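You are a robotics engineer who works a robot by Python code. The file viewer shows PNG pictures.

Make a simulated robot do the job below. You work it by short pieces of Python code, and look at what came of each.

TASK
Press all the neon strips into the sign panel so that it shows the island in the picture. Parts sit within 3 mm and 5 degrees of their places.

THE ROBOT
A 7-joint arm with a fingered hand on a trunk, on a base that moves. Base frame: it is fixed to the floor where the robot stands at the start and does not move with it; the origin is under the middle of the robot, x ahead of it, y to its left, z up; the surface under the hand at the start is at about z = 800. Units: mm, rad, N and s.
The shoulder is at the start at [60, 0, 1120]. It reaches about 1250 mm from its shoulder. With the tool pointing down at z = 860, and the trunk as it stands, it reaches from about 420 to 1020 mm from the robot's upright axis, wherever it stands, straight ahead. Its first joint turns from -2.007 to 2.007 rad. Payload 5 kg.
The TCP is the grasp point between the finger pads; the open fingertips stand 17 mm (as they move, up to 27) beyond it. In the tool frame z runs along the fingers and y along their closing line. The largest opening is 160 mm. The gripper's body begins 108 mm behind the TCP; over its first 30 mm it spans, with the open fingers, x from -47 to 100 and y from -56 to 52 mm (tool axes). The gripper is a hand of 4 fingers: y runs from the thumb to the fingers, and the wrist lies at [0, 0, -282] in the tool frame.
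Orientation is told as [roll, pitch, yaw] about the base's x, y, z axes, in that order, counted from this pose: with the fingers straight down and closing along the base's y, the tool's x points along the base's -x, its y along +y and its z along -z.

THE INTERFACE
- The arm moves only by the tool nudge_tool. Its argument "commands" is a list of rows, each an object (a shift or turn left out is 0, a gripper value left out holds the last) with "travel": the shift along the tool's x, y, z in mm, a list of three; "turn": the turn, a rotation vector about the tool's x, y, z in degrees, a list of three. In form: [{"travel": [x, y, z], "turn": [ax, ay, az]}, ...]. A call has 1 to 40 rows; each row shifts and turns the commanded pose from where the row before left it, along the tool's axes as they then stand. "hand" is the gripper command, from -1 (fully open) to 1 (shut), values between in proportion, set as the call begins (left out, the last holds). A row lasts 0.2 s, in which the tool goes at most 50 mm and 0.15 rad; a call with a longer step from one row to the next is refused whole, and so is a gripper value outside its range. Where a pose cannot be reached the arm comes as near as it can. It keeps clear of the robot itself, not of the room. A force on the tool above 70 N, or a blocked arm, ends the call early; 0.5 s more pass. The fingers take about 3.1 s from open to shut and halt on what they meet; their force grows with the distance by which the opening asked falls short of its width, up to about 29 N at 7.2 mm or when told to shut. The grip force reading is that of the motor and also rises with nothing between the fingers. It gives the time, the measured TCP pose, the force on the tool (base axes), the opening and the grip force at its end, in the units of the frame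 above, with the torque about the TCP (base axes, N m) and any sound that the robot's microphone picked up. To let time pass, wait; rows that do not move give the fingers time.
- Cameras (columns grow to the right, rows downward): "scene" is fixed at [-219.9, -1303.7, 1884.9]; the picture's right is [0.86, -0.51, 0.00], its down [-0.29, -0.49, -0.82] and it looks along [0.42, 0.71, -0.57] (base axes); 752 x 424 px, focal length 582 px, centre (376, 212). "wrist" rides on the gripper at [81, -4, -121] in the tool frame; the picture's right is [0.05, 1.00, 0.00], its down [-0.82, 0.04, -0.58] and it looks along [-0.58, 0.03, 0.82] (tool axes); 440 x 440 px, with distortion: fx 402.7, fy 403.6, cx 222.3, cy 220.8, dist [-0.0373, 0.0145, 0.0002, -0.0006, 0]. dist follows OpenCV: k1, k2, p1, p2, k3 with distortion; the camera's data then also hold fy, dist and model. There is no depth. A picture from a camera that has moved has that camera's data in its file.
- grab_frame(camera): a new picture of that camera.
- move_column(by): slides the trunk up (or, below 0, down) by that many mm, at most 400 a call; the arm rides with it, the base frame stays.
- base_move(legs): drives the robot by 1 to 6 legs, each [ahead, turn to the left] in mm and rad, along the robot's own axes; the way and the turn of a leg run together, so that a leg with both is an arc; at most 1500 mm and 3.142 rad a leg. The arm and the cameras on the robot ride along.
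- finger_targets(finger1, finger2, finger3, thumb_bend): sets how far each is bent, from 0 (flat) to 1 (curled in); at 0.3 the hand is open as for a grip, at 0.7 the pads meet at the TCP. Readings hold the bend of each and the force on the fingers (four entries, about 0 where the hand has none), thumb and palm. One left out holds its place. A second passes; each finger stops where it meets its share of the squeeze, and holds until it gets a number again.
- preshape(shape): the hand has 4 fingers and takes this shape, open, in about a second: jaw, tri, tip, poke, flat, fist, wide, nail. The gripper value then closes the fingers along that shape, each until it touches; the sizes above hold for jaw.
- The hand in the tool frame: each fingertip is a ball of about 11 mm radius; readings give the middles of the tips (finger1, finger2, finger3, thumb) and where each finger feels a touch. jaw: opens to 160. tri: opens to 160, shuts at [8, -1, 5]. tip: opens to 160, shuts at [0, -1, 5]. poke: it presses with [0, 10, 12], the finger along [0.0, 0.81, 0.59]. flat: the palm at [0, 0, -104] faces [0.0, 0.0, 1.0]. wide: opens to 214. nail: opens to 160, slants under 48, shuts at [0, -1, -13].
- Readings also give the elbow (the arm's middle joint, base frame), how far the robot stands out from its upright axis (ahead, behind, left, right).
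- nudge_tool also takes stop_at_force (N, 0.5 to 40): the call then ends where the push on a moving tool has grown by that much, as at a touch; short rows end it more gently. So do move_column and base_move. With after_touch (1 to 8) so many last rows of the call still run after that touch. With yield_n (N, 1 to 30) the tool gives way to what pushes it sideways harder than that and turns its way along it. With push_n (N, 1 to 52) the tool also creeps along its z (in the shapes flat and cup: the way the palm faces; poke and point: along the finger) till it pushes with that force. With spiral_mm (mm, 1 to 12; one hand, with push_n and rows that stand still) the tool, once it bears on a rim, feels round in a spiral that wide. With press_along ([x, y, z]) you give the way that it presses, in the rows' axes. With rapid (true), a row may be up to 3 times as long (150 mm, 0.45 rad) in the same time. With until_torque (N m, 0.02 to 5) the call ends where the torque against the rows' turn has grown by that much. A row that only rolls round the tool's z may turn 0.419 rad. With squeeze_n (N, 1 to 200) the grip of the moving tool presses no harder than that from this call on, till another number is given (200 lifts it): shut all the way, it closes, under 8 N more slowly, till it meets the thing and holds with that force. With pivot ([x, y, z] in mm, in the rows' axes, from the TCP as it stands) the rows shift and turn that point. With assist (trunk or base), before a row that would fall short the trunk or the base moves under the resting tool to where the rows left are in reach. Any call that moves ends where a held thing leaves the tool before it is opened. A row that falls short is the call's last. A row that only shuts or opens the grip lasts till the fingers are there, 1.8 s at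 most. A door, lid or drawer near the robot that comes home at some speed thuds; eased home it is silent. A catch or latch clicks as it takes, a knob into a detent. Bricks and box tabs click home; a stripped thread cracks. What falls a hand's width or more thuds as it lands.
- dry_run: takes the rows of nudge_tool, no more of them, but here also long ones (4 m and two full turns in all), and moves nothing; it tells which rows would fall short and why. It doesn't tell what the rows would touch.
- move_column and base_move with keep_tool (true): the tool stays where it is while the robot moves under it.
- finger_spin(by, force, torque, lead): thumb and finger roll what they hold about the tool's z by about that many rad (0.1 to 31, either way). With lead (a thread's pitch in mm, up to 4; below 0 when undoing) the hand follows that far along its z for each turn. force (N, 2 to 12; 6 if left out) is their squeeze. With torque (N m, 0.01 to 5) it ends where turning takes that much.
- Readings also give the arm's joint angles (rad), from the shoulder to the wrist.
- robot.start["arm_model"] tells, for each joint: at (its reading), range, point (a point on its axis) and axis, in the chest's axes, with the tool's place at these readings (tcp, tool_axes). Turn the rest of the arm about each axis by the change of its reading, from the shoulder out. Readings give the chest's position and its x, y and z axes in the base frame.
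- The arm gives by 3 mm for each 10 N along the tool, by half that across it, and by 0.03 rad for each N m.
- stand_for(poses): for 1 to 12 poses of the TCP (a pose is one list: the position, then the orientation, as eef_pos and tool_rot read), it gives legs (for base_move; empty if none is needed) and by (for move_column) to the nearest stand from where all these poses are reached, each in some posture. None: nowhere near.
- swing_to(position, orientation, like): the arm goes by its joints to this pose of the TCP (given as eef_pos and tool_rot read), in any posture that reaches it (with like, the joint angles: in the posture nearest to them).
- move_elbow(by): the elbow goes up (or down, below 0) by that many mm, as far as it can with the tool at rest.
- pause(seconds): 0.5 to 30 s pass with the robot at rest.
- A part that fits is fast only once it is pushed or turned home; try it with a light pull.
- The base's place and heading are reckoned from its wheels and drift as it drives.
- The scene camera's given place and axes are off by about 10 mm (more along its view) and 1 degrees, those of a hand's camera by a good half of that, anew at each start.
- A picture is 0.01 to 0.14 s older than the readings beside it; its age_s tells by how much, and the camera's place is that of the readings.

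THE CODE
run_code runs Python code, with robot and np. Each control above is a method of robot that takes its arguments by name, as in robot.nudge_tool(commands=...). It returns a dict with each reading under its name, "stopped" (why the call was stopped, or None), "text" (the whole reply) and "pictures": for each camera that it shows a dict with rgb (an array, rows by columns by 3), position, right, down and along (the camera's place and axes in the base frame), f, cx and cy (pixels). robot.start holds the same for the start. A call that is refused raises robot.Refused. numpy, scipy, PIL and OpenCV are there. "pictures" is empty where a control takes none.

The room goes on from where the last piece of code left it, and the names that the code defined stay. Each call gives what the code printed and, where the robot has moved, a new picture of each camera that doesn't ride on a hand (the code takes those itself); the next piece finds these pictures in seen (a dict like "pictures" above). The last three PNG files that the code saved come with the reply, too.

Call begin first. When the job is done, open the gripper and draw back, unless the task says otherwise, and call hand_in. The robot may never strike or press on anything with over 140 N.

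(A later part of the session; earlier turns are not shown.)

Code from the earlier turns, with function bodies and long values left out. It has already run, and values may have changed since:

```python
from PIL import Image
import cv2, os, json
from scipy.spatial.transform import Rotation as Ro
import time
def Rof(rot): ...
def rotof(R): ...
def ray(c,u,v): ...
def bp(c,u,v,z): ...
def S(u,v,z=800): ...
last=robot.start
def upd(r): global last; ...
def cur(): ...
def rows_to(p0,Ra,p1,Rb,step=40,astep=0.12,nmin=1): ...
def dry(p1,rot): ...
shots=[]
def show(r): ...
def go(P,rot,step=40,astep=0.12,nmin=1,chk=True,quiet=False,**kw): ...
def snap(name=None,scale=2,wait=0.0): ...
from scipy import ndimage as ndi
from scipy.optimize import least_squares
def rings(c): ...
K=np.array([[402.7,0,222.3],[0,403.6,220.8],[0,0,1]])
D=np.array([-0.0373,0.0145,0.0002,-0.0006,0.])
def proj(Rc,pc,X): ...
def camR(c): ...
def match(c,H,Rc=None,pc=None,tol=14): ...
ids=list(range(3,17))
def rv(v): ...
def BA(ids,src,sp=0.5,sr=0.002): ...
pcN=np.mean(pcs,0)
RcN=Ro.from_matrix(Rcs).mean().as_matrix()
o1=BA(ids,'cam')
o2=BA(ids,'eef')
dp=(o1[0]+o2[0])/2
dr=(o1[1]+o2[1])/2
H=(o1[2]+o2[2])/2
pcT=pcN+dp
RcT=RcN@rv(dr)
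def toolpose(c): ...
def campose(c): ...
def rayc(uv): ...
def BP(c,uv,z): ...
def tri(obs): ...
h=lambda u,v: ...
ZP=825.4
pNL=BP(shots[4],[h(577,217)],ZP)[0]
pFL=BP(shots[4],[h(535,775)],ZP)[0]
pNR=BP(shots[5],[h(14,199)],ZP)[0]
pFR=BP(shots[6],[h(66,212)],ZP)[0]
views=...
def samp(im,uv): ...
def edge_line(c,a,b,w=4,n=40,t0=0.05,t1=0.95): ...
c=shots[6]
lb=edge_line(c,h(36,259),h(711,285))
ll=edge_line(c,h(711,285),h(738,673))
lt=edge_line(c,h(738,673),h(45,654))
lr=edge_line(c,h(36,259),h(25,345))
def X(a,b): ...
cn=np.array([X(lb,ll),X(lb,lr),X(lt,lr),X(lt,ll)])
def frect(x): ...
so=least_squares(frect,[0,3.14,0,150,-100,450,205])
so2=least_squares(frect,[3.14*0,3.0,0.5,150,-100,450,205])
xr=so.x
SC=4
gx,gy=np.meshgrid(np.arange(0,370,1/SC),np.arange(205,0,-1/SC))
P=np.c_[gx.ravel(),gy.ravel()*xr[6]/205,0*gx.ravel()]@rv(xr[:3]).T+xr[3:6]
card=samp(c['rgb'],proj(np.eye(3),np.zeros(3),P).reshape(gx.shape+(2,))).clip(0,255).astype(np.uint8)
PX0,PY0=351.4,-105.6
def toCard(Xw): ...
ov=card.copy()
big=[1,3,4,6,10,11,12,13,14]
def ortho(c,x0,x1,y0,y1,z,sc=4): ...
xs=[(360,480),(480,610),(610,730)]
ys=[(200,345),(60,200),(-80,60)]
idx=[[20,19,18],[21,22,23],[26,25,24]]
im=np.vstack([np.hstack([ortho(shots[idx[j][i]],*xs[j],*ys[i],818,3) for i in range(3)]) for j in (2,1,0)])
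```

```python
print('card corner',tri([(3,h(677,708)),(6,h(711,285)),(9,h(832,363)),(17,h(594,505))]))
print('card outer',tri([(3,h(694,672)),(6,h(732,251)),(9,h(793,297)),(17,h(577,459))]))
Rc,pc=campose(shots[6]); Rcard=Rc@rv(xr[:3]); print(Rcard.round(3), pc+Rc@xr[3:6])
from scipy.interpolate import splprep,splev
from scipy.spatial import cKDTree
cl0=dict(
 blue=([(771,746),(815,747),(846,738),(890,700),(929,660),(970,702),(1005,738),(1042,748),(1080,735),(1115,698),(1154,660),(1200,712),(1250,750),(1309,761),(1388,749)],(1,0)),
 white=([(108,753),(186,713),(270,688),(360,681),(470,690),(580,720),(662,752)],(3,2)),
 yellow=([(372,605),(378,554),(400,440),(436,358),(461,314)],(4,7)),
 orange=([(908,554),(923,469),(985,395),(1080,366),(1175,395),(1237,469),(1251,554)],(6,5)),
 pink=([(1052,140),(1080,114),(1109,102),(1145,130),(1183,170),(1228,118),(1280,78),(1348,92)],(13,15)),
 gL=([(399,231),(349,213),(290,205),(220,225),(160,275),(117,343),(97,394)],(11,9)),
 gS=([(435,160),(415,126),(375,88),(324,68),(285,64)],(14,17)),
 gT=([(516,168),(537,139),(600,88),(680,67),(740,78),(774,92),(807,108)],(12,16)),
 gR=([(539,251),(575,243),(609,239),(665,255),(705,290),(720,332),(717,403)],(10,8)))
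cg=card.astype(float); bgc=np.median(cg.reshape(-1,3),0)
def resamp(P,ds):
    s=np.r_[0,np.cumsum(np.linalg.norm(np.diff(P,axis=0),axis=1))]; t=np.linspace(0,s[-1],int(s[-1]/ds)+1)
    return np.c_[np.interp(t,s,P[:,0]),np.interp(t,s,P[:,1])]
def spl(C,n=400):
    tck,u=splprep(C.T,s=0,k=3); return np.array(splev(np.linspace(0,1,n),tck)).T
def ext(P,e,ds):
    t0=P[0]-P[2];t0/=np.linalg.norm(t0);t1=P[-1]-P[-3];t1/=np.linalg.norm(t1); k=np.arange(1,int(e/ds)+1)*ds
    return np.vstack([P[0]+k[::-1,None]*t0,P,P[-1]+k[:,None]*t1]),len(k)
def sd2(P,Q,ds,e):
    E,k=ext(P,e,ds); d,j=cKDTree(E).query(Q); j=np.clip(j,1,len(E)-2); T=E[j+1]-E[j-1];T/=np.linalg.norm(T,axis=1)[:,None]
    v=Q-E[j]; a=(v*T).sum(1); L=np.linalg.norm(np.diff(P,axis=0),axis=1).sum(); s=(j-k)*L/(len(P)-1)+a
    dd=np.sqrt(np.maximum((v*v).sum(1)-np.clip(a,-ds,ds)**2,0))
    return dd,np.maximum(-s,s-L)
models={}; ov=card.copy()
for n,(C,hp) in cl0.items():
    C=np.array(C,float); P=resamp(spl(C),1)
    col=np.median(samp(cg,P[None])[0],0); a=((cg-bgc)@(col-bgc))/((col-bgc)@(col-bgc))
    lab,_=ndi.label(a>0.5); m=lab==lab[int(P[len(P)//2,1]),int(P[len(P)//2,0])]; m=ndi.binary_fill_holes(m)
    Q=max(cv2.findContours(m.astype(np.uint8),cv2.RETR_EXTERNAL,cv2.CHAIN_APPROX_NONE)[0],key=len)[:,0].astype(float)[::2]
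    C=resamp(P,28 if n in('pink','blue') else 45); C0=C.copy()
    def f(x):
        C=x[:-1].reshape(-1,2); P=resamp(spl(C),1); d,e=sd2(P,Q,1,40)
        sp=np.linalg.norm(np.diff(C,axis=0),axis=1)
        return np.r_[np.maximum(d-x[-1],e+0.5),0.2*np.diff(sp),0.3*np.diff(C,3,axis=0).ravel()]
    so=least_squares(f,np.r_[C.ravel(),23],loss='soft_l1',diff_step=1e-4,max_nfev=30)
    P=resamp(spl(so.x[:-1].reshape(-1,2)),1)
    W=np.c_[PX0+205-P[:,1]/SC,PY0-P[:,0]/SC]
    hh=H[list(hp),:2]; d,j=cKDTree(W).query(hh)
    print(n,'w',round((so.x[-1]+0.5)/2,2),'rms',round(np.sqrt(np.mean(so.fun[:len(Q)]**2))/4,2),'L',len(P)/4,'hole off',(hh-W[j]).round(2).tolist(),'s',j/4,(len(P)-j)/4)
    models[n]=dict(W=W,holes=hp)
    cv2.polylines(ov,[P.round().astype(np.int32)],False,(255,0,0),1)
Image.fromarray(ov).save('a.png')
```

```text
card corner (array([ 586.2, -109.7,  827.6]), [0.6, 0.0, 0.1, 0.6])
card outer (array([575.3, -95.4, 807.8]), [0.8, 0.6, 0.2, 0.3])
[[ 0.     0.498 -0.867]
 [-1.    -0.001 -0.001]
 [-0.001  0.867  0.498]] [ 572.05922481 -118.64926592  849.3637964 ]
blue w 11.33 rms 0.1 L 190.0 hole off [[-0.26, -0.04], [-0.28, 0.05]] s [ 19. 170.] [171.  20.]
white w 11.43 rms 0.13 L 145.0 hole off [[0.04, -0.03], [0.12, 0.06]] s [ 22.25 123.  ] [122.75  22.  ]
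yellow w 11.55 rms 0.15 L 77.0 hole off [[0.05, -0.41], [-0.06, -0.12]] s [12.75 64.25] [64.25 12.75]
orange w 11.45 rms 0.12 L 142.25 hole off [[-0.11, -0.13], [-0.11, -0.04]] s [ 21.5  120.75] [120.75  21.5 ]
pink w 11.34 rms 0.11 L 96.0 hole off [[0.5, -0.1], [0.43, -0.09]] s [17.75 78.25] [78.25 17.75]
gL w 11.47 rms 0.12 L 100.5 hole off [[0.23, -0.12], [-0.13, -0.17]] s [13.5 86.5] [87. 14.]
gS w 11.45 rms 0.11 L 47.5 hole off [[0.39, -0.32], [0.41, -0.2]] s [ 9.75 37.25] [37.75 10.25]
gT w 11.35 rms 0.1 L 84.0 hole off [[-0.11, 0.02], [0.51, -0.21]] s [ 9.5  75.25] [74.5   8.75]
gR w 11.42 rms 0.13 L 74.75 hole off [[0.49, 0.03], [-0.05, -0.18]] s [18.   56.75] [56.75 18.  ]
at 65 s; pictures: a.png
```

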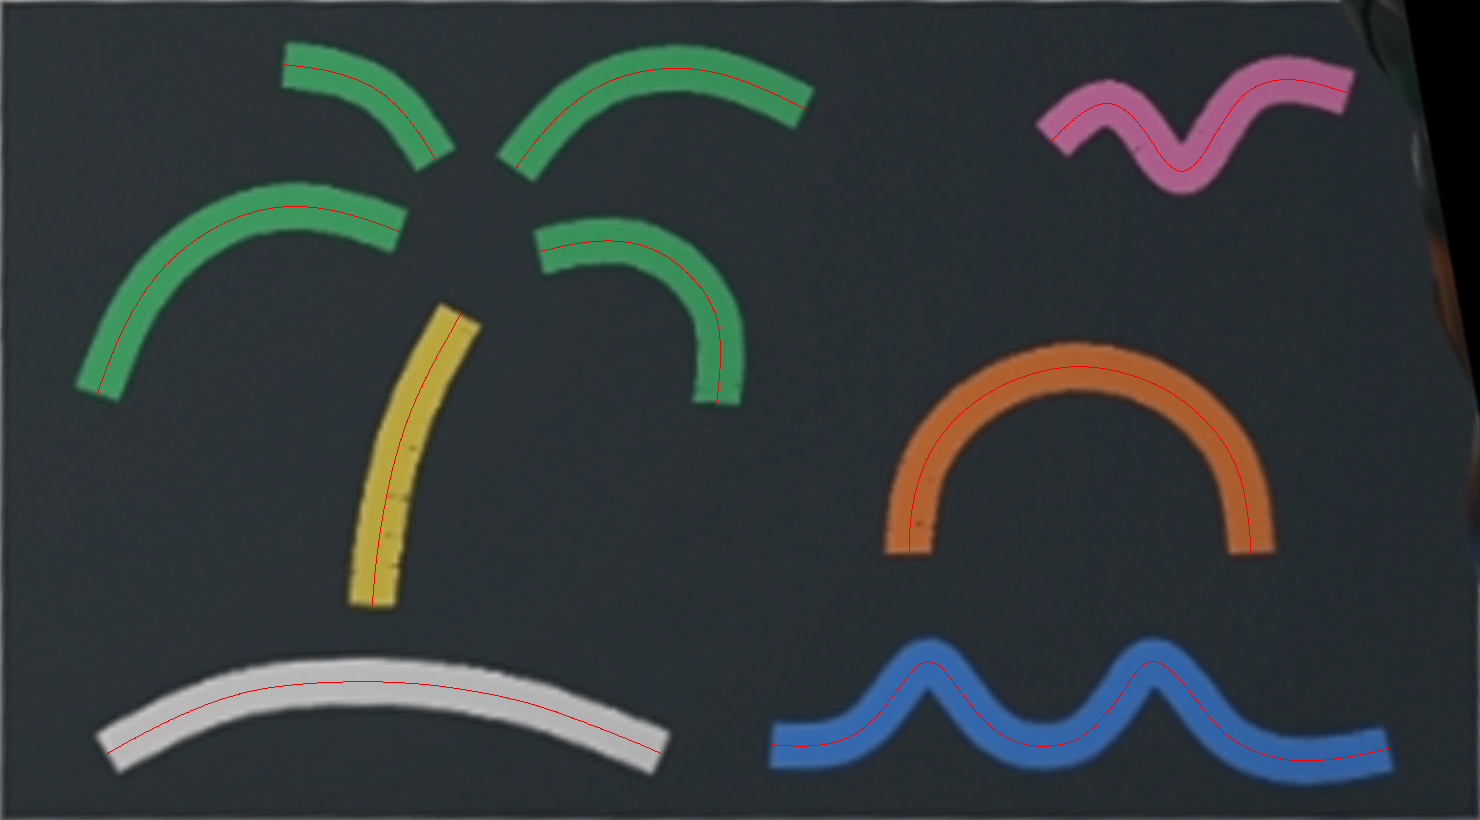

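```python
def rot2(t): return np.array([[np.cos(t),-np.sin(t)],[np.sin(t),np.cos(t)]])
for n,m in models.items():
    W=resamp(m['W'],0.1); hh=H[list(m['holes']),:2]; o=hh.mean(0); L=np.linalg.norm(np.diff(W,axis=0),axis=1).sum(); ss=np.linspace(0,L,len(W))
    def at(s_): return np.array([np.interp(s_,ss,W[:,0]),np.interp(s_,ss,W[:,1])])
    def f(x): return np.r_[((np.array([at(x[3]),at(L-x[3])])-o)@rot2(x[2]).T+x[:2]-(hh-o)).ravel(),0.3*x[:2],x[2]*10]
    so=least_squares(f,[0,0,0,ss[cKDTree(W).query(hh[0])[1]]]); x=so.x
    m['C']=resamp((W-o)@rot2(x[2]).T+x[:2],0.25); m['o']=o; m['pins']=hh-o; m['L']=L; m['sp']=x[3]
    g=np.arange(-130,130.01,0.5); GX,GY=np.meshgrid(g,g,indexing='ij')
    d,e=sd2(m['C'],np.c_[GX.ravel(),GY.ravel()],0.25,10)
    m['d']=d.reshape(GX.shape); m['e']=e.reshape(GX.shape)
    print(n,x.round(2),so.fun[:4].round(2))
CS=dict(w=11.4,h=12.0,el=0.0)
def sdf(m,P,cs=None):
    cs=cs or CS
    ij=((P[...,:2].reshape(-1,2)+130)/0.5).T
    d=ndi.map_coordinates(m['d'],ij,order=1,mode='nearest').reshape(P.shape[:-1]); e=ndi.map_coordinates(m['e'],ij,order=1,mode='nearest').reshape(P.shape[:-1])-cs['el']
    r=cs['w']/2; z=P[...,2]
    a=np.sqrt(d*d+np.maximum(z-(cs['h']-r),0)**2)-r
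    return np.maximum(np.maximum(a,e),-z)
def raydist(m,Rm,pm,Rc,pc,X,cs=None):
    o=Rm.T@(pc-pm); d=X@Rc.T@Rm
    zs=np.linspace(-2,15,52)
    t=(zs[None]-o[2])/d[:,2:3]
    v=sdf(m,o+d[:,None,:]*t[...,None],cs)
    k=np.clip(v.argmin(1),1,len(zs)-2); i=np.arange(len(v)); a,b,c_=v[i,k-1],v[i,k],v[i,k+1]
    return v.min(1)
def hardmask(c,n):
    im=cv2.GaussianBlur(c['rgb'].astype(np.float32),(0,0),0.6); R,G,B=im[...,0],im[...,1],im[...,2]; S=R+G+B+6
    if n[0]=='g': return ((G-R)/S>0.07)&(G>B+4)&(G>22)
    if n=='blue': return ((B-R)/S>0.15)&(B>35)
    if n=='pink': return ((R-G)/S>0.1)&(B>G)&(R>40)
    if n=='orange': return ((R-G)/S>0.2)&(R>40)&(G>B)
    if n=='yellow': return ((G-B)/S>0.2)&((R-G)/S<0.1)&(R>G-5)&(R>45)
    if n=='white': return (np.abs(R-B)/S<0.055)&(S>200)
def edges(c,n,near=None,rad=12,excl=None):
    mk=hardmask(c,n); mk=ndi.binary_opening(mk,iterations=1); lab,N=ndi.label(mk)
    if near is not None:
        uv=near.round().astype(int); uv=uv[(uv>=0).all(1)&(uv<440).all(1)]
        if len(uv)==0: return np.zeros((0,2))
        cnt=np.bincount(lab[uv[:,1],uv[:,0]],minlength=N+1); cnt[0]=0
        mk=np.isin(lab,np.where(cnt>max(3,0.03*len(uv)))[0])
    mk=ndi.binary_fill_holes(mk)
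    sm=cv2.GaussianBlur(mk.astype(np.float32),(0,0),1.5); gy,gx=np.gradient(sm)
    cs,_=cv2.findContours(mk.astype(np.uint8),cv2.RETR_EXTERNAL,cv2.CHAIN_APPROX_NONE)
    if not cs: return np.zeros((0,2))
    Q=np.vstack([a[:,0] for a in cs])[::2]; Q=Q[(Q>4).all(1)&(Q<435).all(1)]
    if excl is not None: Q=Q[~excl[Q[:,1],Q[:,0]]]
    if len(Q)==0: return np.zeros((0,2))
    nn=-np.c_[gx[Q[:,1],Q[:,0]],gy[Q[:,1],Q[:,0]]]; nn/=np.linalg.norm(nn,axis=1)[:,None]+1e-9
    o=np.linspace(-2.2,2.8,26); pr=samp(c['rgb'],Q[:,None,:]+o[None,:,None]*nn[:,None,:])
    fg=pr[:,:2].mean(1); bg=pr[:,-2:].mean(1); dv=fg-bg
    bh=bg/np.linalg.norm(bg,axis=1)[:,None].clip(1); w=dv-0.8*(dv*bh).sum(1)[:,None]*bh
    al=((pr-bg[:,None])*w[:,None]).sum(2)/((dv*w).sum(1)[:,None]+1e-6)
    t=o[0]+al.clip(0,1).mean(1)*(o[-1]-o[0]); k=np.argmax(al<0.5,1).clip(1); i=np.arange(len(k))
    t=o[k-1]+(al[i,k-1]-0.5)/(al[i,k-1]-al[i,k]+1e-9)*(o[1]-o[0])
    ok=(t>-2)&(t<2.5)&(np.linalg.norm(dv,axis=1)>12)
    return (Q+t[:,None]*nn)[ok]
def Rz(t): return rv([0,0,t])
def cl3(m,z=6): return np.c_[m['C'],np.full(len(m['C']),z)]
# finger mask for open jaw
fm=np.zeros((440,440),np.uint8)
cv2.fillPoly(fm,[np.array([[0,160],[14,170],[14,310],[32,350],[52,440],[0,440]]),np.array([[440,172],[418,185],[418,232],[396,240],[398,350],[384,440],[440,440]])],1); fm=fm>0
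ZT=812.0
def O(u,v): # mosaic px -> world
    return np.array([730-v/3,345-u/3])
ends=dict(blue=[O(78,982),O(537,935)],white=[O(835,593),O(422,505)],yellow=[O(207,668),O(135,446)],orange=[O(764,88),O(511,155)],pink=[O(988,512),O(1190,611)],gS=[O(826,890),O(718,974)],gR=[O(1065,847),O(1033,1021)],gA=[O(120,241),O(311,111)],gB=[O(930,142),O(1197,148)])
def init(m,E):
    a=m['C'][-1]-m['C'][0]; b=E[1]-E[0]; t=np.arctan2(b[1],b[0])-np.arctan2(a[1],a[0]); t=(t+np.pi)%(2*np.pi)-np.pi
    return np.r_[(E[0]+E[1])/2-rot2(t)@(m['C'][0]+m['C'][-1])/2,t]
def getobs(n,x0,idl,z=ZT,ex=fm):
    m=models[n]; obs=[]
    for i in idl:
        Rc,pc=campose(shots[i]); uv=proj(Rc,pc,cl3(m)@Rz(x0[2]).T+np.r_[x0[:2],z])
        if ((uv>0)&(uv<440)).all(1).mean()<0.5: continue
        Q=edges(shots[i],n,uv,excl=ex)
        if len(Q)>20: obs.append((i,Rc,pc,rayc(Q)))
    return obs
def fit2(n,x0,obs,z=ZT,cs=None):
    m=models[n]
    f=lambda x: np.concatenate([raydist(m,Rz(x[2]),np.r_[x[:2],z],Rc,pc,X,cs) for _,Rc,pc,X in obs])
    so=least_squares(f,x0,loss='soft_l1',f_scale=0.5,x_scale=[1,1,0.02],diff_step=None)
    return so.x,so.fun
trayids=[0,1,2]+list(range(18,27))
tray={};tobs={}
for n,e in [(k,k) for k in ['blue','white','yellow','orange','pink','gS','gR']]+[('gL','gA'),('gL','gB'),('gT','gA'),('gT','gB')]:
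    best=None
    for E in (ends[e],ends[e][::-1]):
        x0=init(models[n],E); 
        obs=getobs(n,x0,trayids)
        if not obs: continue
        x,fun=fit2(n,x0,obs); sc=np.mean(np.abs(fun))
        if best is None or sc<best[0]: best=(sc,x,obs,np.median(fun))
    print(n,e,round(best[0],2),best[1].round(3),[o[0] for o in best[2]],round(best[3],2))
    if n not in tray or best[0]<tray[n][0]: tray[n]=(best[0],best[1]); tobs[n]=best[2]
```

```text
blue [-0.35  0.34  0.   19.45] [ 0.02 -0.01  0.01 -0.02]
white [ 0.06 -0.21 -0.   22.06] [-0.    0.01 -0.    0.01]
yellow [ 0.1  -0.31  0.   12.73] [-0.    0.02 -0.    0.01]
orange [-0.17 -0.12 -0.   21.46] [ 0.    0.03  0.01 -0.01]
pink [ 0.44 -0.21 -0.   17.65] [-0.02  0.01 -0.02  0.01]
gL [ 0.13 -0.2   0.   13.57] [-0.01  0.01 -0.    0.01]
gS [ 0.34 -0.35 -0.    9.86] [-0.01  0.02 -0.02  0.01]
gT [ 0.4  -0.43 -0.    8.78] [-0.02  0.01 -0.02  0.03]
gR [ 3.000e-01 -2.700e-01 -1.000e-02  1.759e+01] [-0.05  0.02  0.02  0.01]
blue blue 0.58 [4.09998e+02 2.41939e+02 1.02000e-01] [0, 1, 19, 20, 22] -0.23
white white 1.07 [538.671 138.5     2.925] [0, 1, 2, 19, 22, 23, 24, 25] -0.11
yellow yellow 1.41 [543.797 290.171   0.611] [0, 1, 20, 21, 26] -0.65
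orange orange 0.51 [666.514 127.053  -2.879] [0, 1, 2, 22, 23, 24, 25] 0.0
pink pink 0.57 [549.136 -20.959  -0.609] [0, 2, 18, 23, 24] 0.0
gS gS 0.51 [421.943  90.001   1.219] [0, 2, 18, 19, 22, 23] -0.03
gR gR 0.44 [415.95  -18.724  -1.05 ] [2, 18] 0.0
gL gA 0.54 [670.974 265.289  -2.946] [0, 1, 21, 25, 26] 0.33
gL gB 0.39 [670.595  -7.776   2.614] [0, 2, 23, 24] 0.24
gT gA 0.37 [665.395 269.686  -2.798] [0, 1, 21, 25, 26] 0.33
gT gB 1.11 [668.888  -4.439   2.852] [0, 2, 23, 24] 0.48
at 65 s; pictures: none, as the robot has not moved
```

```python
use=['blue','orange','pink','gS','gR','gL','gT']
allobs={n:getobs(n,tray[n][1],trayids+[4,9,17]) for n in use}
il=sorted({o[0] for n in use for o in allobs[n]})
def fall(x):
    cs=dict(w=x[0],h=x[1],el=x[2]); z=x[3]; res=[]
    E=x[4+3*len(use):].reshape(-1,6)
    for k,n in enumerate(use):
        p=x[4+3*k:7+3*k]
        for i,Rc,pc,X in allobs[n]:
            e=E[il.index(i)]
            res.append(raydist(models[n],Rz(p[2]),np.r_[p[:2],z],rv(e[3:])@Rc,pc+e[:3],X[::3],cs)/0.4)
    res.append((E[:,:3]/0.4).ravel()); res.append((E[:,3:]/0.001).ravel())
    return np.concatenate(res)
t=time.time()
x0=np.r_[11.4,12,0,812,np.concatenate([tray[n][1] for n in use]),np.zeros(6*len(il))]
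so=least_squares(fall,x0,loss='soft_l1',x_scale='jac',max_nfev=12)
print(time.time()-t,so.x[:4],np.median(np.abs(so.fun))*0.4); print(so.x[4:4+3*len(use)].reshape(-1,3).round(3)); print(so.x[4+3*len(use):].reshape(-1,6).round(3))
def overlay(c,items,sc=3,pts=None,name=None,crop=None):
    im=cv2.resize(c['rgb'],None,fx=sc,fy=sc,interpolation=cv2.INTER_CUBIC); Rc,pc=campose(c)
    for Q in (pts or []):
        for q in Q: cv2.circle(im,(int((q[0]+.5)*sc),int((q[1]+.5)*sc)),1,(255,0,0),-1)
    for n,Rm,pm in items:
        m=models[n]; uv=proj(Rc,pc,cl3(m,CS['h'])@Rm.T+pm)
        cv2.polylines(im,[((uv+.5)*sc).astype(np.int32)],False,(0,255,255),1)
        for u in proj(Rc,pc,np.c_[m['pins'],[0,0]]@Rm.T+pm): cv2.circle(im,tuple(((u+.5)*sc).astype(int).tolist()),4,(255,255,0),1)
    if name: Image.fromarray(im).save(name+'.png')
    return im
for nm,i in (('a',21),('b',22),('c',17)):
    c=shots[i];Rc,pc=campose(c); its=[(n,Rz(v[1][2]),np.r_[v[1][:2],ZT]) for n,v in tray.items()]
    overlay(c,its,pts=[edges(c,n,proj(Rc,pc,cl3(models[n])@R.T+p),excl=fm) for n,R,p in its],name=nm)
```

```text
43.75719904899597 [ 1.10222593e+01  1.37841768e+01 -3.41730563e-01  8.12898586e+02] 0.11870781352386484
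[[ 4.10136e+02  2.42315e+02  1.02000e-01]
 [ 6.65739e+02  1.27432e+02 -2.87800e+00]
 [ 5.48596e+02 -2.06000e+01 -6.12000e-01]
 [ 4.21685e+02  8.98900e+01  1.22800e+00]
 [ 4.15687e+02 -1.86770e+01 -1.04700e+00]
 [ 6.69676e+02 -7.03400e+00  2.61300e+00]
 [ 6.64583e+02  2.69250e+02 -2.79700e+00]]
[[-1.470e-01  7.200e-02  2.260e-01  0.000e+00  0.000e+00  1.000e-03]
 [ 5.100e-02  1.590e-01  4.900e-02 -0.000e+00 -1.000e-03 -0.000e+00]
 [-3.070e-01  2.050e-01  5.600e-02  0.000e+00  1.000e-03  2.000e-03]
 [-1.150e-01  1.550e-01  2.110e-01  0.000e+00 -0.000e+00  0.000e+00]
 [-4.100e-01  3.530e-01 -4.280e-01  0.000e+00  0.000e+00 -0.000e+00]
 [ 8.970e-01 -1.650e-01  7.000e-03 -0.000e+00  0.000e+00  1.000e-03]
 [-5.150e-01 -4.910e-01 -3.620e-01 -1.000e-03  0.000e+00  1.000e-03]
 [-4.120e-01 -6.570e-01 -4.690e-01 -1.000e-03  0.000e+00  1.000e-03]
 [-2.800e-02  1.332e+00 -8.000e-02  1.000e-03  0.000e+00  0.000e+00]
 [ 2.820e-01 -5.630e-01  2.000e-02 -1.000e-03 -0.000e+00 -0.000e+00]
 [ 3.650e-01  2.030e-01 -1.100e-02  0.000e+00 -1.000e-03 -0.000e+00]
 [-2.370e-01 -4.000e-02  4.970e-01  0.000e+00 -0.000e+00 -1.000e-03]
 [ 3.880e-01  2.660e-01 -8.300e-02  1.000e-03 -0.000e+00 -1.000e-03]
 [ 4.910e-01 -6.400e-02  2.520e-01 -0.000e+00 -1.000e-03  0.000e+00]
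 [ 8.900e-02 -5.980e-01 -3.000e-02 -1.000e-03 -0.000e+00 -0.000e+00]]
at 65 s; pictures: a.png, b.png, c.png
```

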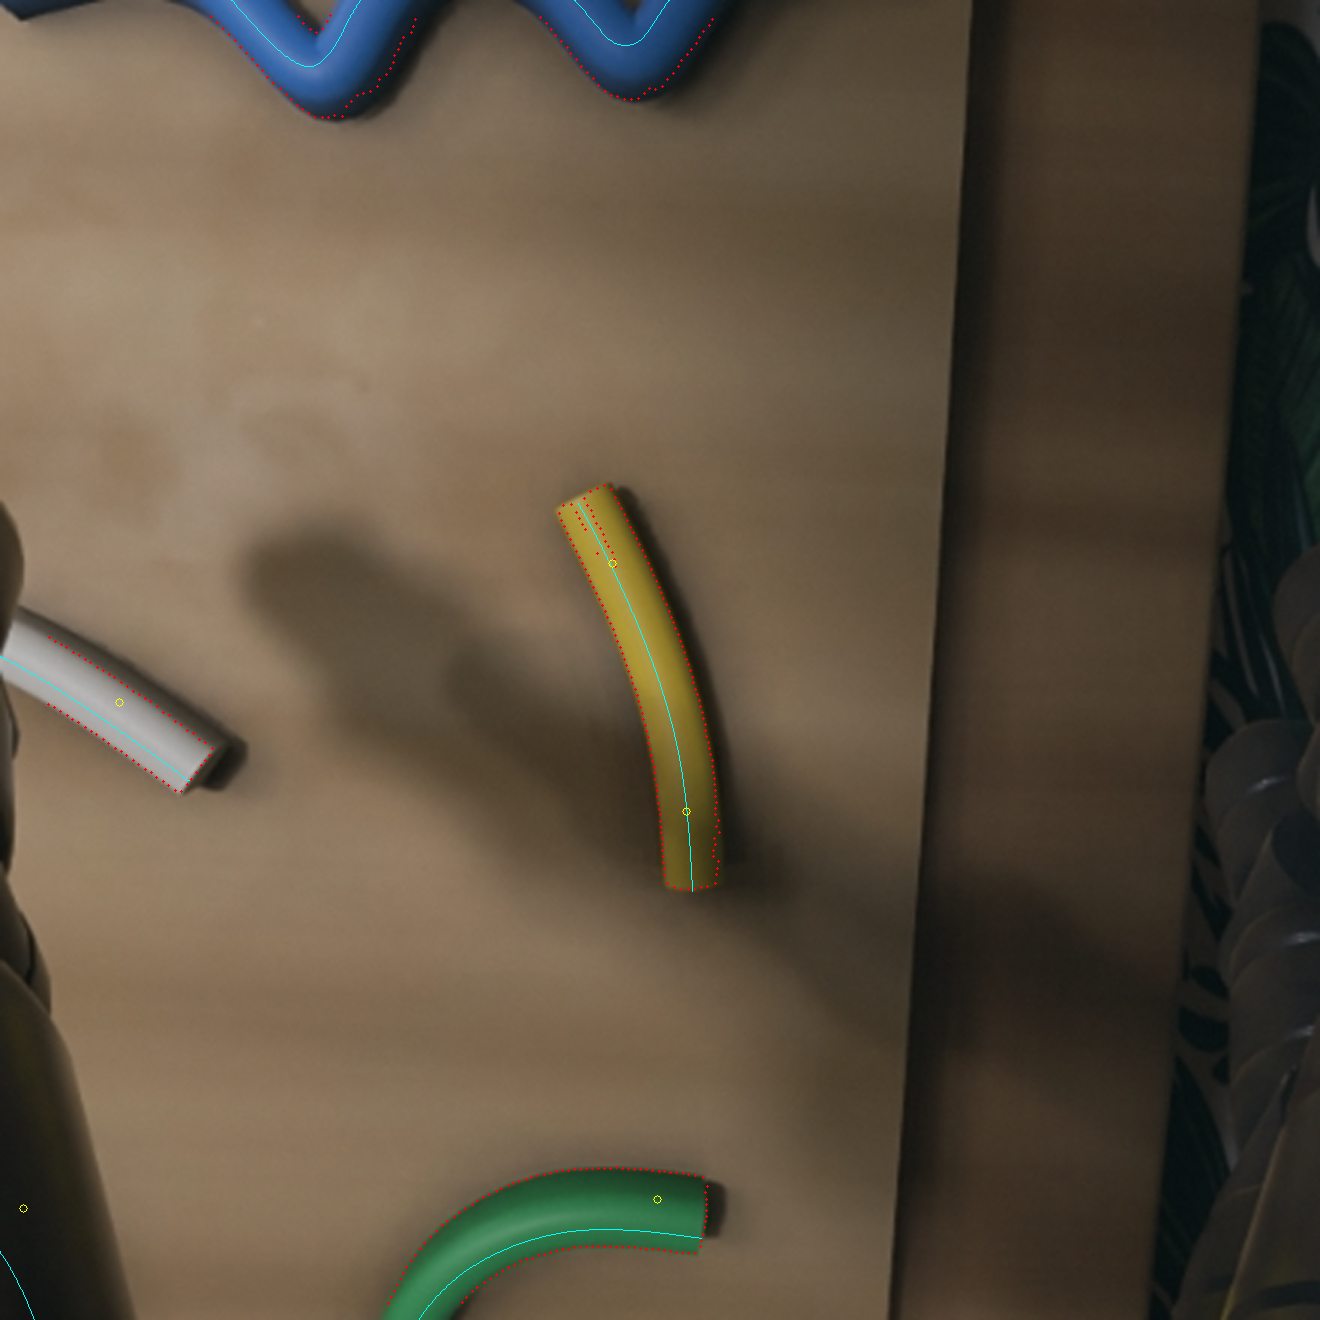

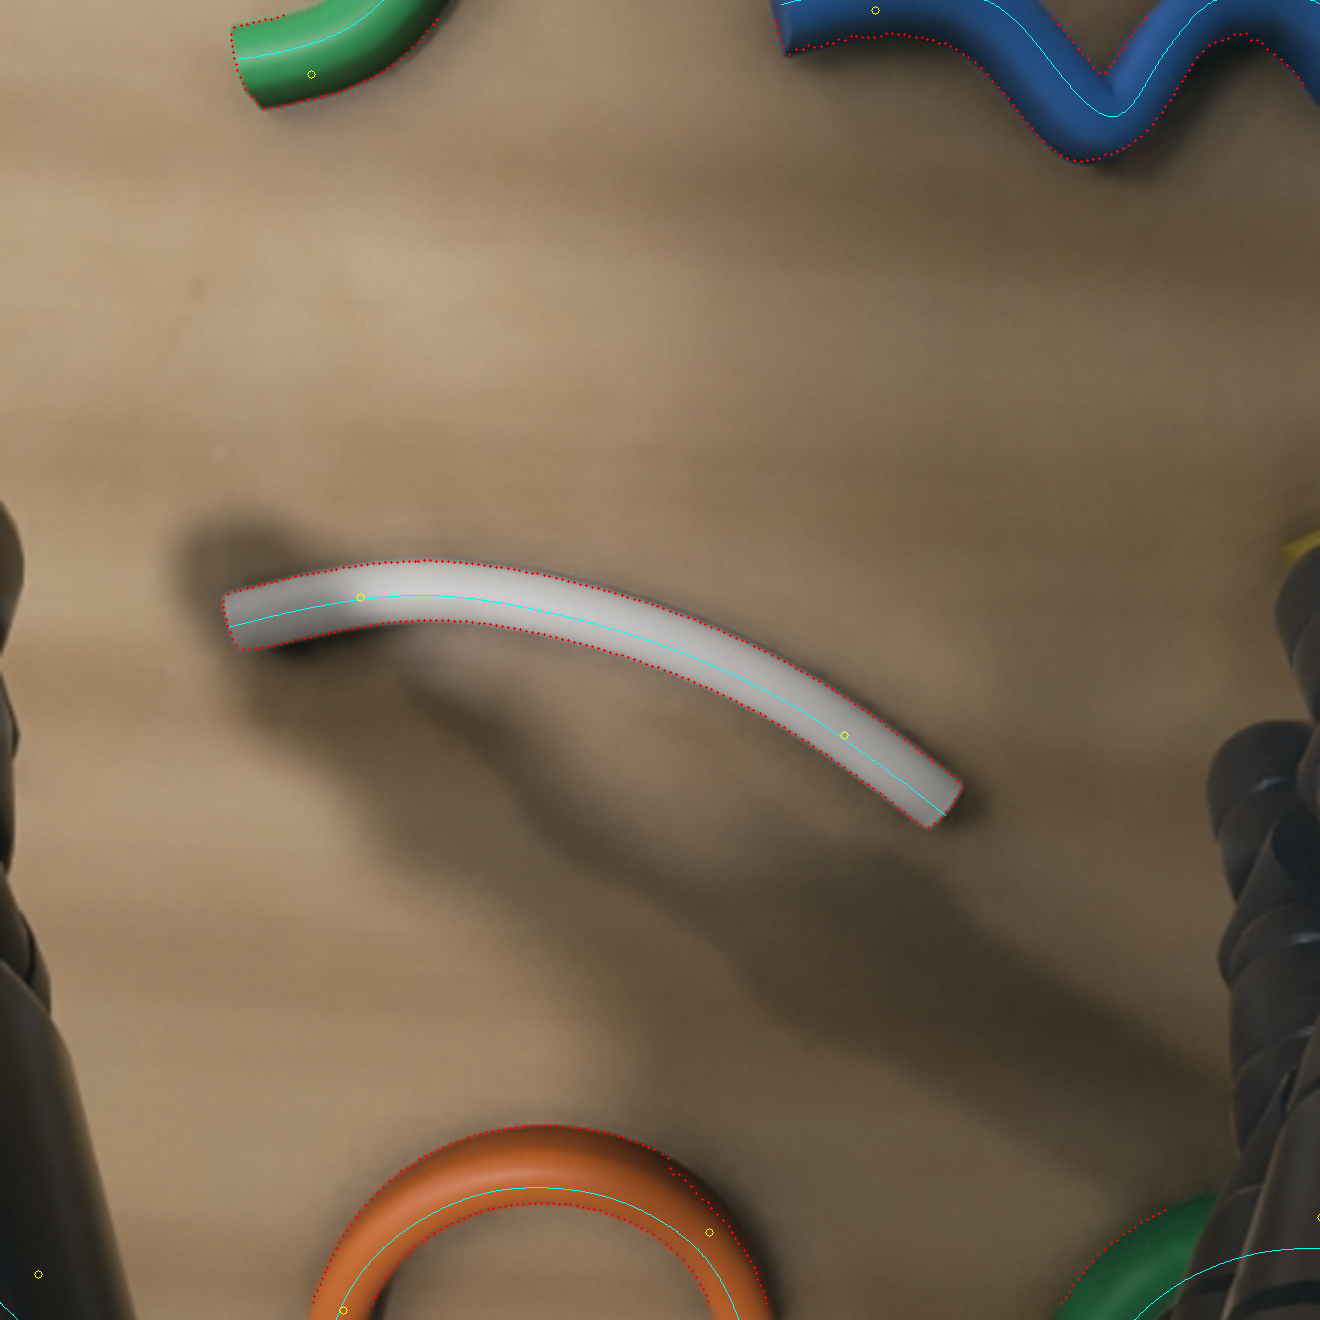

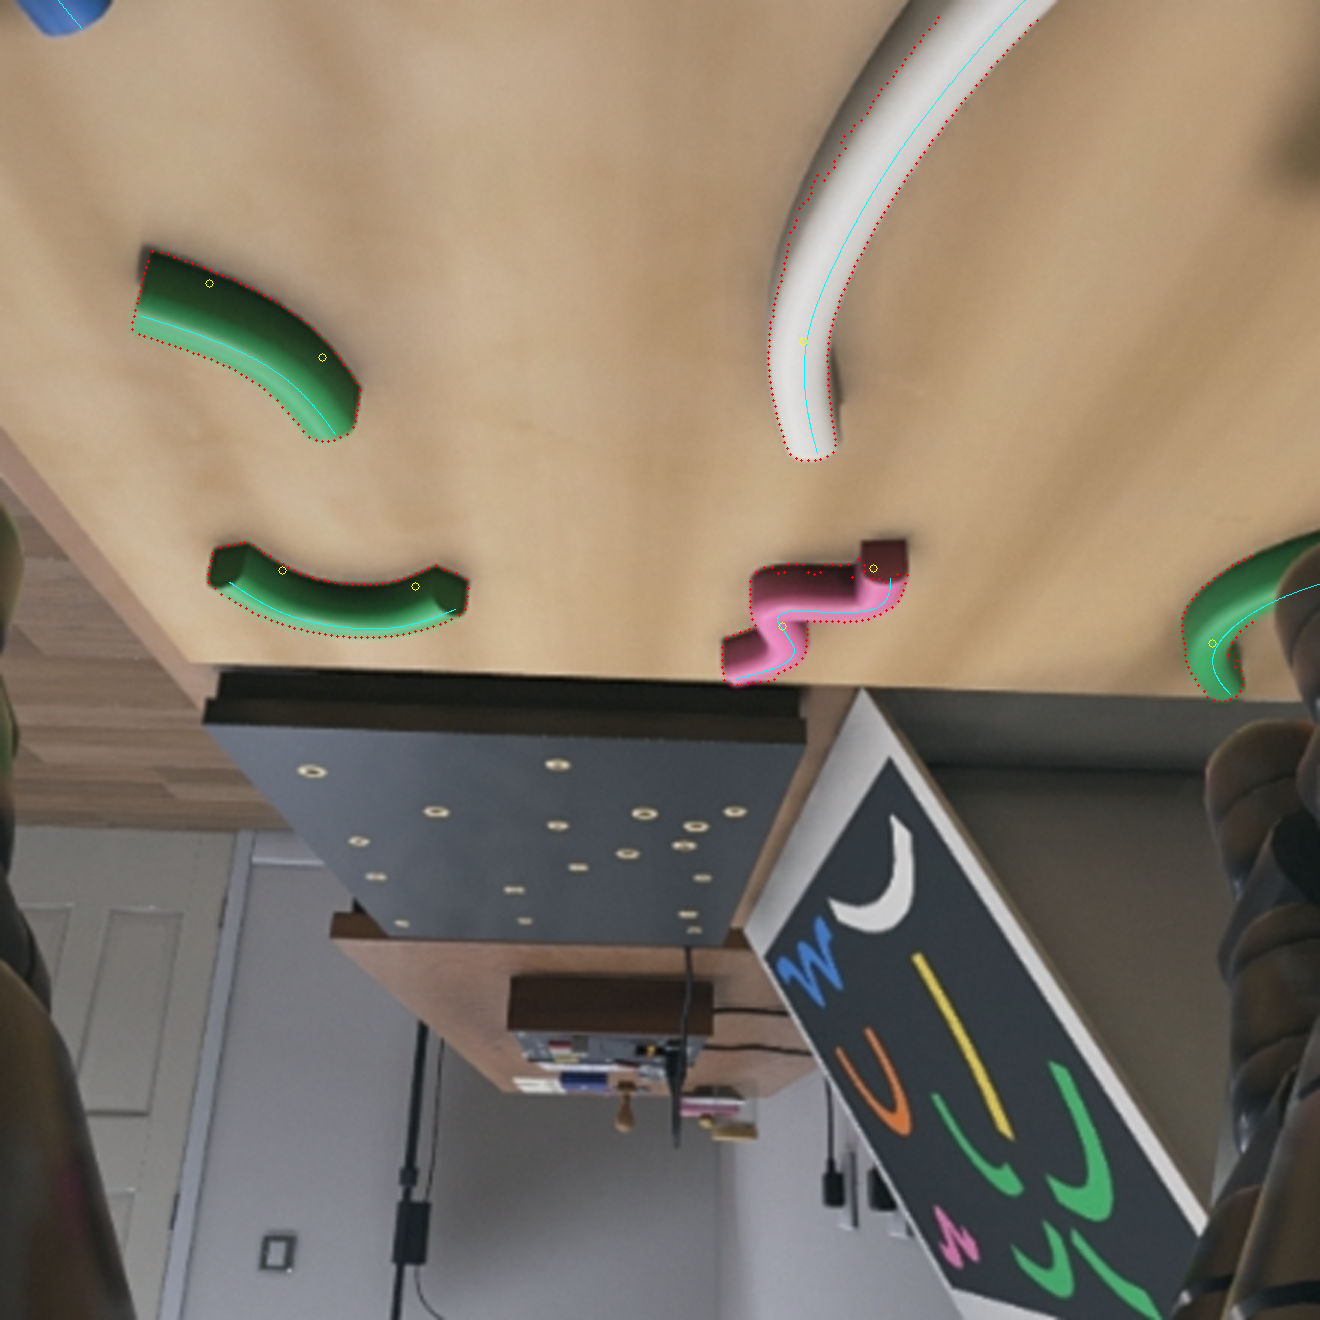

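```python
CS.update(w=11.02,h=13.8,el=-0.34); ZT=812.6
for k,n in enumerate(use): tray[n]=(0,so.x[4+3*k:7+3*k])
for n in ['white','yellow']:
    x,fun=fit2(n,tray[n][1],getobs(n,tray[n][1],[0,1,2,21,22,25,26]),z=ZT); tray[n]=(0,x); print(n,x,np.median(np.abs(fun)))
go([520,150,980],[0,0,0],quiet=True)
go([450,-150,980],[0,0,-0.5],quiet=True)
def Z(n=1): return [{'travel':[0,0,0]}]*n
def hand(v,n=3,**kw):
    r=upd(robot.nudge_tool(commands=Z(n),hand=float(v),**kw)); return r
ims=[];ims2=[]
for sh in ['tip','nail','tri']:
    r=upd(robot.preshape(shape=sh)); print(sh,r['finger_gap'],r['fingertips'])
    for v in [0.6,0.86]:
        r=hand(v,n=12); print(' ',v,r['finger_gap'],r['fingertips'],r['bend'])
    i=snap(); ims.append(shots[i]['rgb'])
    sc_=robot.grab_frame(camera='scene')['pictures']['scene']['rgb']; ims2.append(cv2.resize(sc_[130:260,330:440],None,fx=4,fy=4,interpolation=cv2.INTER_CUBIC))
Image.fromarray(np.vstack([np.hstack(ims),np.hstack(ims2)])).save('a.png')
```

```text
white [538.162851   138.4871551    2.92804554] 0.7432699206679274
yellow [543.41975129 290.30696221   0.60151451] 0.4675573650619871
tip 160.0 [[29.8, 123.1, -13.8], [0.1, 89.6, 6.3], [-30.0, 123.5, -12.9], [-0.2, -93.4, 4.3]]
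  0.6 33.3 [[29.6, 123.2, -14.6], [0.6, 26.3, 5.6], [-29.7, 124.4, -15.1], [0.6, -28.7, 4.6]] [0.02, 0.62, 0.02, 0.62]
  0.86 10.4 [[30.5, 122.4, -13.0], [0.1, 14.8, 5.7], [-29.4, 121.8, -12.7], [0.4, -17.9, 4.4]] [0.03, 0.67, 0.03, 0.67]
nail 159.9 [[30.5, 122.4, -13.0], [-0.1, 88.4, 7.2], [-29.4, 121.8, -12.7], [-0.2, -88.5, 6.2]]
  0.6 33.0 [[30.7, 125.0, -14.5], [1.0, 26.6, -11.3], [-29.8, 124.7, -15.1], [0.4, -29.4, -14.4]] [0.02, 0.67, 0.02, 0.52]
  0.86 10.1 [[30.3, 123.4, -13.5], [0.7, 16.7, -12.7], [-30.1, 123.5, -13.3], [0.1, -18.2, -14.3]] [0.02, 0.72, 0.02, 0.58]
tri 159.4 [[30.0, 90.2, 7.7], [-0.7, 87.1, 7.2], [-30.1, 123.5, -13.3], [-0.7, -89.2, 5.0]]
  0.6 32.4 [[30.2, 25.6, 6.3], [0.5, 25.8, 6.3], [-30.1, 123.5, -13.3], [0.0, -29.0, 4.4]] [0.62, 0.62, 0.02, 0.62]
  0.86 12.0 [[29.8, 16.1, 6.2], [0.1, 16.6, 6.4], [-30.2, 123.5, -15.4], [0.0, -17.5, 3.9]] [0.67, 0.67, 0.02, 0.67]
at 97 s; pictures: scene, a.png
```

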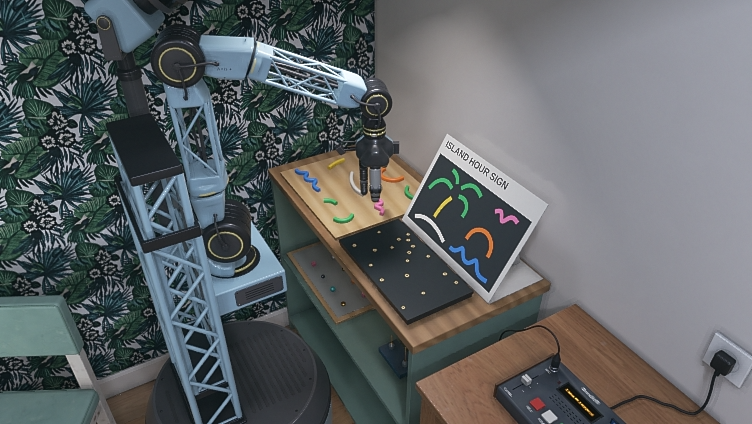

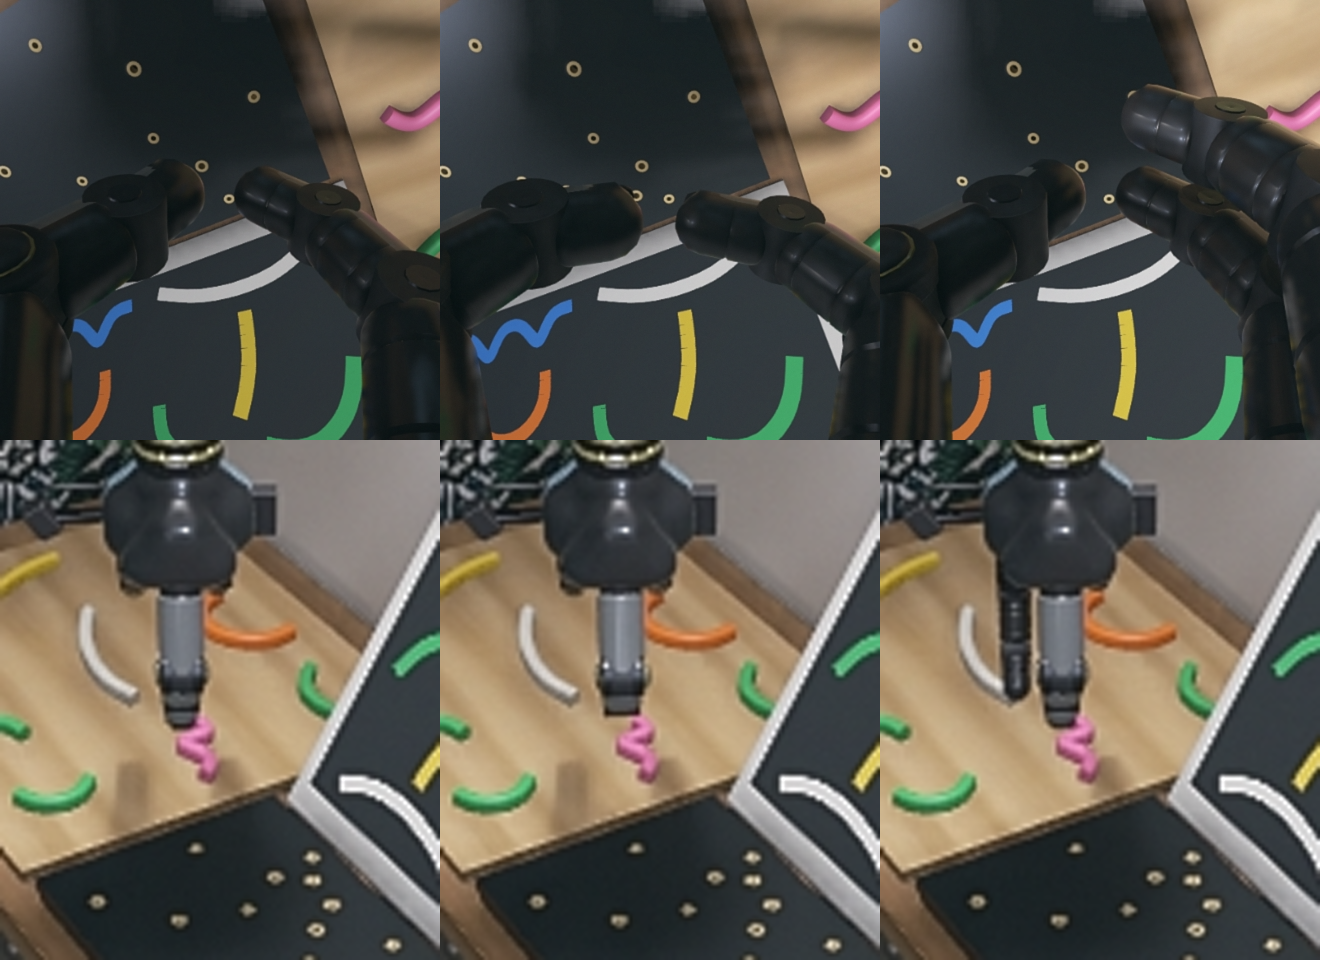

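```python
r=upd(robot.preshape(shape='tip')); r=hand(0.66,n=12); print(r['finger_gap'],r['fingertips'])
def tang(m,s_):
    C=m['C']; k=int(round(s_/m['L']*(len(C)-1))); t=C[min(k+8,len(C)-1)]-C[max(k-8,0)]; return C[k],np.arctan2(t[1],t[0])
def wrap(a): return (a+np.pi)%(2*np.pi)-np.pi
def q7est(P,psi): return -np.pi/2+np.arctan2(P[1],P[0]-60)-psi
def yawfor(P,psi): # the yaw that puts joint 7 in -pi..pi
    q=q7est(P,psi); return psi+(q-wrap(q)),wrap(q)
for n,m in models.items():
    x=tray[n][1]
    for ds in ([0] if n not in('gS','blue','pink') else [-4,0,4] if n=='gS' else [-10,-8,-6,-4,0] ):
        g,ta=tang(m,m['L']/2+ds)
        for side in (0,1):
            psi=wrap(ta+side*np.pi); Pp=m['o']+g; Pt=x[:2]+rot2(x[2])@g
            yp,qp=yawfor(Pp,psi); yt,qt=yawfor(Pt,psi+x[2])
            sp=lambda P,a:np.array([P+rot2(a)@np.array([sx,124]) for sx in(-30,30)]).round().astype(int).tolist()
            print(n,ds,side,'g',g.round(1),'place',Pp.round(),'yaw %.2f q7 %.2f'%(yp,qp),sp(Pp,yp),'| pick',Pt.round(),'yaw %.2f q7 %.2f'%(yt,qt),sp(Pt,yt))
print('wall',tri([(24,(220,395)),(25,(220,397))]), BP(shots[26],[(385,402),(392,380),(418,180)],801))
```

```text
27.7 [[30.2, 124.8, -14.6], [0.1, 24.0, 6.1], [-29.7, 123.1, -13.0], [0.0, -26.4, 4.6]]
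blue -10 0 g [0.7 9. ] place [ 370. -366.] yaw -1.56 q7 -0.88 [[493, -335], [494, -395]] | pick [410. 251.] yaw -1.46 q7 0.51 [[530, 295], [536, 235]]
blue -10 1 g [0.7 9. ] place [ 370. -366.] yaw -4.70 q7 2.26 [[246, -397], [245, -337]] | pick [410. 251.] yaw 1.68 q7 -2.63 [[290, 208], [283, 267]]
blue -8 0 g [0.8 7. ] place [ 370. -368.] yaw -1.47 q7 -0.97 [[490, -326], [496, -386]] | pick [410. 249.] yaw -1.37 q7 0.42 [[526, 303], [538, 245]]
blue -8 1 g [0.8 7. ] place [ 370. -368.] yaw -4.61 q7 2.17 [[249, -410], [243, -350]] | pick [410. 249.] yaw 1.77 q7 -2.72 [[295, 195], [283, 254]]
blue -6 0 g [1.1 5. ] place [ 370. -370.] yaw -1.38 q7 -1.07 [[486, -317], [497, -376]] | pick [411. 247.] yaw -1.28 q7 0.32 [[521, 312], [538, 255]]
blue -6 1 g [1.1 5. ] place [ 370. -370.] yaw -4.52 q7 2.08 [[254, -423], [243, -364]] | pick [411. 247.] yaw 1.87 q7 -2.82 [[301, 183], [283, 240]]
blue -4 0 g [1.6 3.1] place [ 370. -372.] yaw -1.27 q7 -1.18 [[480, -307], [498, -364]] | pick [411. 246.] yaw -1.17 q7 0.21 [[514, 322], [537, 266]]
blue -4 1 g [1.6 3.1] place [ 370. -372.] yaw -4.41 q7 1.97 [[261, -437], [243, -380]] | pick [411. 246.] yaw 1.97 q7 -2.93 [[309, 169], [286, 225]]
blue 0 0 g [ 3.2 -0.6] place [ 372. -376.] yaw -1.01 q7 -1.44 [[461, -284], [493, -335]] | pick [413. 242.] yaw -0.91 q7 -0.06 [[493, 342], [530, 295]]
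blue 0 1 g [ 3.2 -0.6] place [ 372. -376.] yaw -4.15 q7 1.70 [[283, -467], [251, -416]] | pick [413. 242.] yaw -4.05 q7 3.08 [[334, 142], [297, 189]]
white 0 0 g [ 8.7 -0.2] place [ 386. -201.] yaw -1.60 q7 -0.52 [[511, -175], [509, -235]] | pick [530. 141.] yaw 1.33 q7 -2.61 [[402, 141], [417, 199]]
white 0 1 g [ 8.7 -0.2] place [ 386. -201.] yaw -4.74 q7 2.62 [[261, -228], [263, -168]] | pick [530. 141.] yaw -1.81 q7 0.53 [[657, 140], [643, 82]]
yellow 0 0 g [0.8 2.4] place [ 443. -205.] yaw -0.27 q7 -1.79 [[448, -77], [505, -94]] | pick [543. 293.] yaw 0.33 q7 -1.36 [[474, 400], [531, 420]]
yellow 0 1 g [0.8 2.4] place [ 443. -205.] yaw -3.41 q7 1.35 [[439, -332], [381, -316]] | pick [543. 293.] yaw -2.81 q7 1.79 [[611, 185], [555, 166]]
orange 0 0 g [25.6  0. ] place [ 465. -376.] yaw -1.57 q7 -0.74 [[589, -346], [589, -406]] | pick [641. 121.] yaw -4.45 q7 3.09 [[529, 60], [513, 118]]
orange 0 1 g [25.6  0. ] place [ 465. -376.] yaw -4.72 q7 2.40 [[341, -405], [341, -345]] | pick [641. 121.] yaw -1.31 q7 -0.05 [[753, 182], [769, 124]]
pink -10 0 g [-17.1   7.4] place [ 517. -397.] yaw -2.42 q7 0.13 [[621, -470], [576, -510]] | pick [539.  -5.] yaw -3.03 q7 1.45 [[582, -125], [523, -131]]
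pink -10 1 g [-17.1   7.4] place [ 517. -397.] yaw 0.72 q7 -3.01 [[412, -324], [457, -284]] | pick [539.  -5.] yaw 0.11 q7 -1.69 [[495, 115], [555, 122]]
pink -8 0 g [-18.5   6. ] place [ 516. -398.] yaw -2.25 q7 -0.04 [[631, -453], [593, -500]] | pick [537.  -5.] yaw -2.86 q7 1.28 [[600, -116], [542, -132]]
pink -8 1 g [-18.5   6. ] place [ 516. -398.] yaw -5.39 q7 3.10 [[400, -343], [438, -297]] | pick [537.  -5.] yaw 0.28 q7 -1.86 [[474, 106], [532, 122]]
pink -6 0 g [-19.6   4.4] place [ 514. -400.] yaw -1.90 q7 -0.39 [[641, -412], [622, -468]] | pick [535.  -6.] yaw -2.51 q7 0.93 [[632, -88], [584, -124]]
pink -6 1 g [-19.6   4.4] place [ 514. -400.] yaw -5.04 q7 2.75 [[387, -388], [407, -331]] | pick [535.  -6.] yaw 0.63 q7 -2.21 [[438, 77], [486, 112]]
pink -4 0 g [-19.8   2.4] place [ 514. -402.] yaw -1.37 q7 -0.92 [[630, -348], [642, -407]] | pick [534.  -7.] yaw -1.98 q7 0.40 [[659, -30], [635, -85]]
pink -4 1 g [-19.8   2.4] place [ 514. -402.] yaw -4.51 q7 2.22 [[399, -456], [387, -397]] | pick [534.  -7.] yaw 1.16 q7 -2.74 [[408, 15], [432, 70]]
pink 0 0 g [-17.5  -0.8] place [ 517. -405.] yaw -0.74 q7 -1.55 [[578, -294], [623, -334]] | pick [534. -11.] yaw -1.36 q7 -0.24 [[649, 45], [661, -14]]
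pink 0 1 g [-17.5  -0.8] place [ 517. -405.] yaw -3.89 q7 1.59 [[455, -517], [410, -476]] | pick [534. -11.] yaw -4.50 q7 2.90 [[419, -67], [406, -8]]
gL 0 0 g [11.8  6.2] place [ 499. -158.] yaw -4.17 q7 2.25 [[408, -247], [377, -196]] | pick [656.  -6.] yaw -1.56 q7 -0.02 [[780, 25], [781, -35]]
gL 0 1 g [11.8  6.2] place [ 499. -158.] yaw -1.03 q7 -0.89 [[589, -68], [620, -119]] | pick [656.  -6.] yaw -4.70 q7 3.12 [[533, -38], [532, 22]]
gS -4 0 g [ 0.2 -4.7] place [ 532. -203.] yaw 0.88 q7 -2.86 [[418, -147], [456, -101]] | pick [426.  88.] yaw -4.18 q7 2.84 [[335, -1], [304, 51]]
gS -4 1 g [ 0.2 -4.7] place [ 532. -203.] yaw -2.26 q7 0.29 [[647, -259], [609, -305]] | pick [426.  88.] yaw -1.03 q7 -0.30 [[517, 178], [548, 126]]
gS 0 0 g [ 2.4 -1.6] place [ 535. -200.] yaw 1.01 q7 -2.98 [[413, -160], [445, -109]] | pick [424.  92.] yaw -4.04 q7 2.72 [[346, -9], [308, 38]]
gS 0 1 g [ 2.4 -1.6] place [ 535. -200.] yaw -2.13 q7 0.16 [[656, -240], [624, -291]] | pick [424.  92.] yaw -0.90 q7 -0.43 [[502, 192], [540, 145]]
gS 4 0 g [4.2 1.9] place [ 536. -196.] yaw 1.15 q7 -3.11 [[411, -173], [436, -118]] | pick [421.  95.] yaw -3.90 q7 2.59 [[357, -16], [314, 26]]
gS 4 1 g [4.2 1.9] place [ 536. -196.] yaw -1.99 q7 0.03 [[662, -219], [637, -274]] | pick [421.  95.] yaw -0.76 q7 -0.55 [[485, 205], [529, 163]]
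gT 0 0 g [11.5  2.3] place [ 539. -267.] yaw -1.40 q7 -0.68 [[656, -217], [666, -276]] | pick [655. 263.] yaw -4.20 q7 3.04 [[561, 176], [532, 228]]
gT 0 1 g [11.5  2.3] place [ 539. -267.] yaw -4.54 q7 2.46 [[422, -318], [412, -258]] | pick [655. 263.] yaw -1.06 q7 -0.10 [[748, 350], [777, 298]]
gR 0 0 g [ 5.  -4.2] place [ 490. -276.] yaw -2.28 q7 0.14 [[604, -334], [565, -379]] | pick [415. -25.] yaw -3.32 q7 1.68 [[421, -153], [362, -142]]
gR 0 1 g [ 5.  -4.2] place [ 490. -276.] yaw 0.86 q7 -3.01 [[376, -218], [415, -173]] | pick [415. -25.] yaw -0.18 q7 -1.46 [[408, 102], [467, 91]]
wall (array([ 217.6,   74.5, 1431.1]), [61.2, 61.2]) [[773.99989744 406.45304587 801.        ]
 [753.11987122 408.16270651 801.        ]
 [598.60639263 397.47552976 801.        ]]
at 103 s; pictures: scene
```

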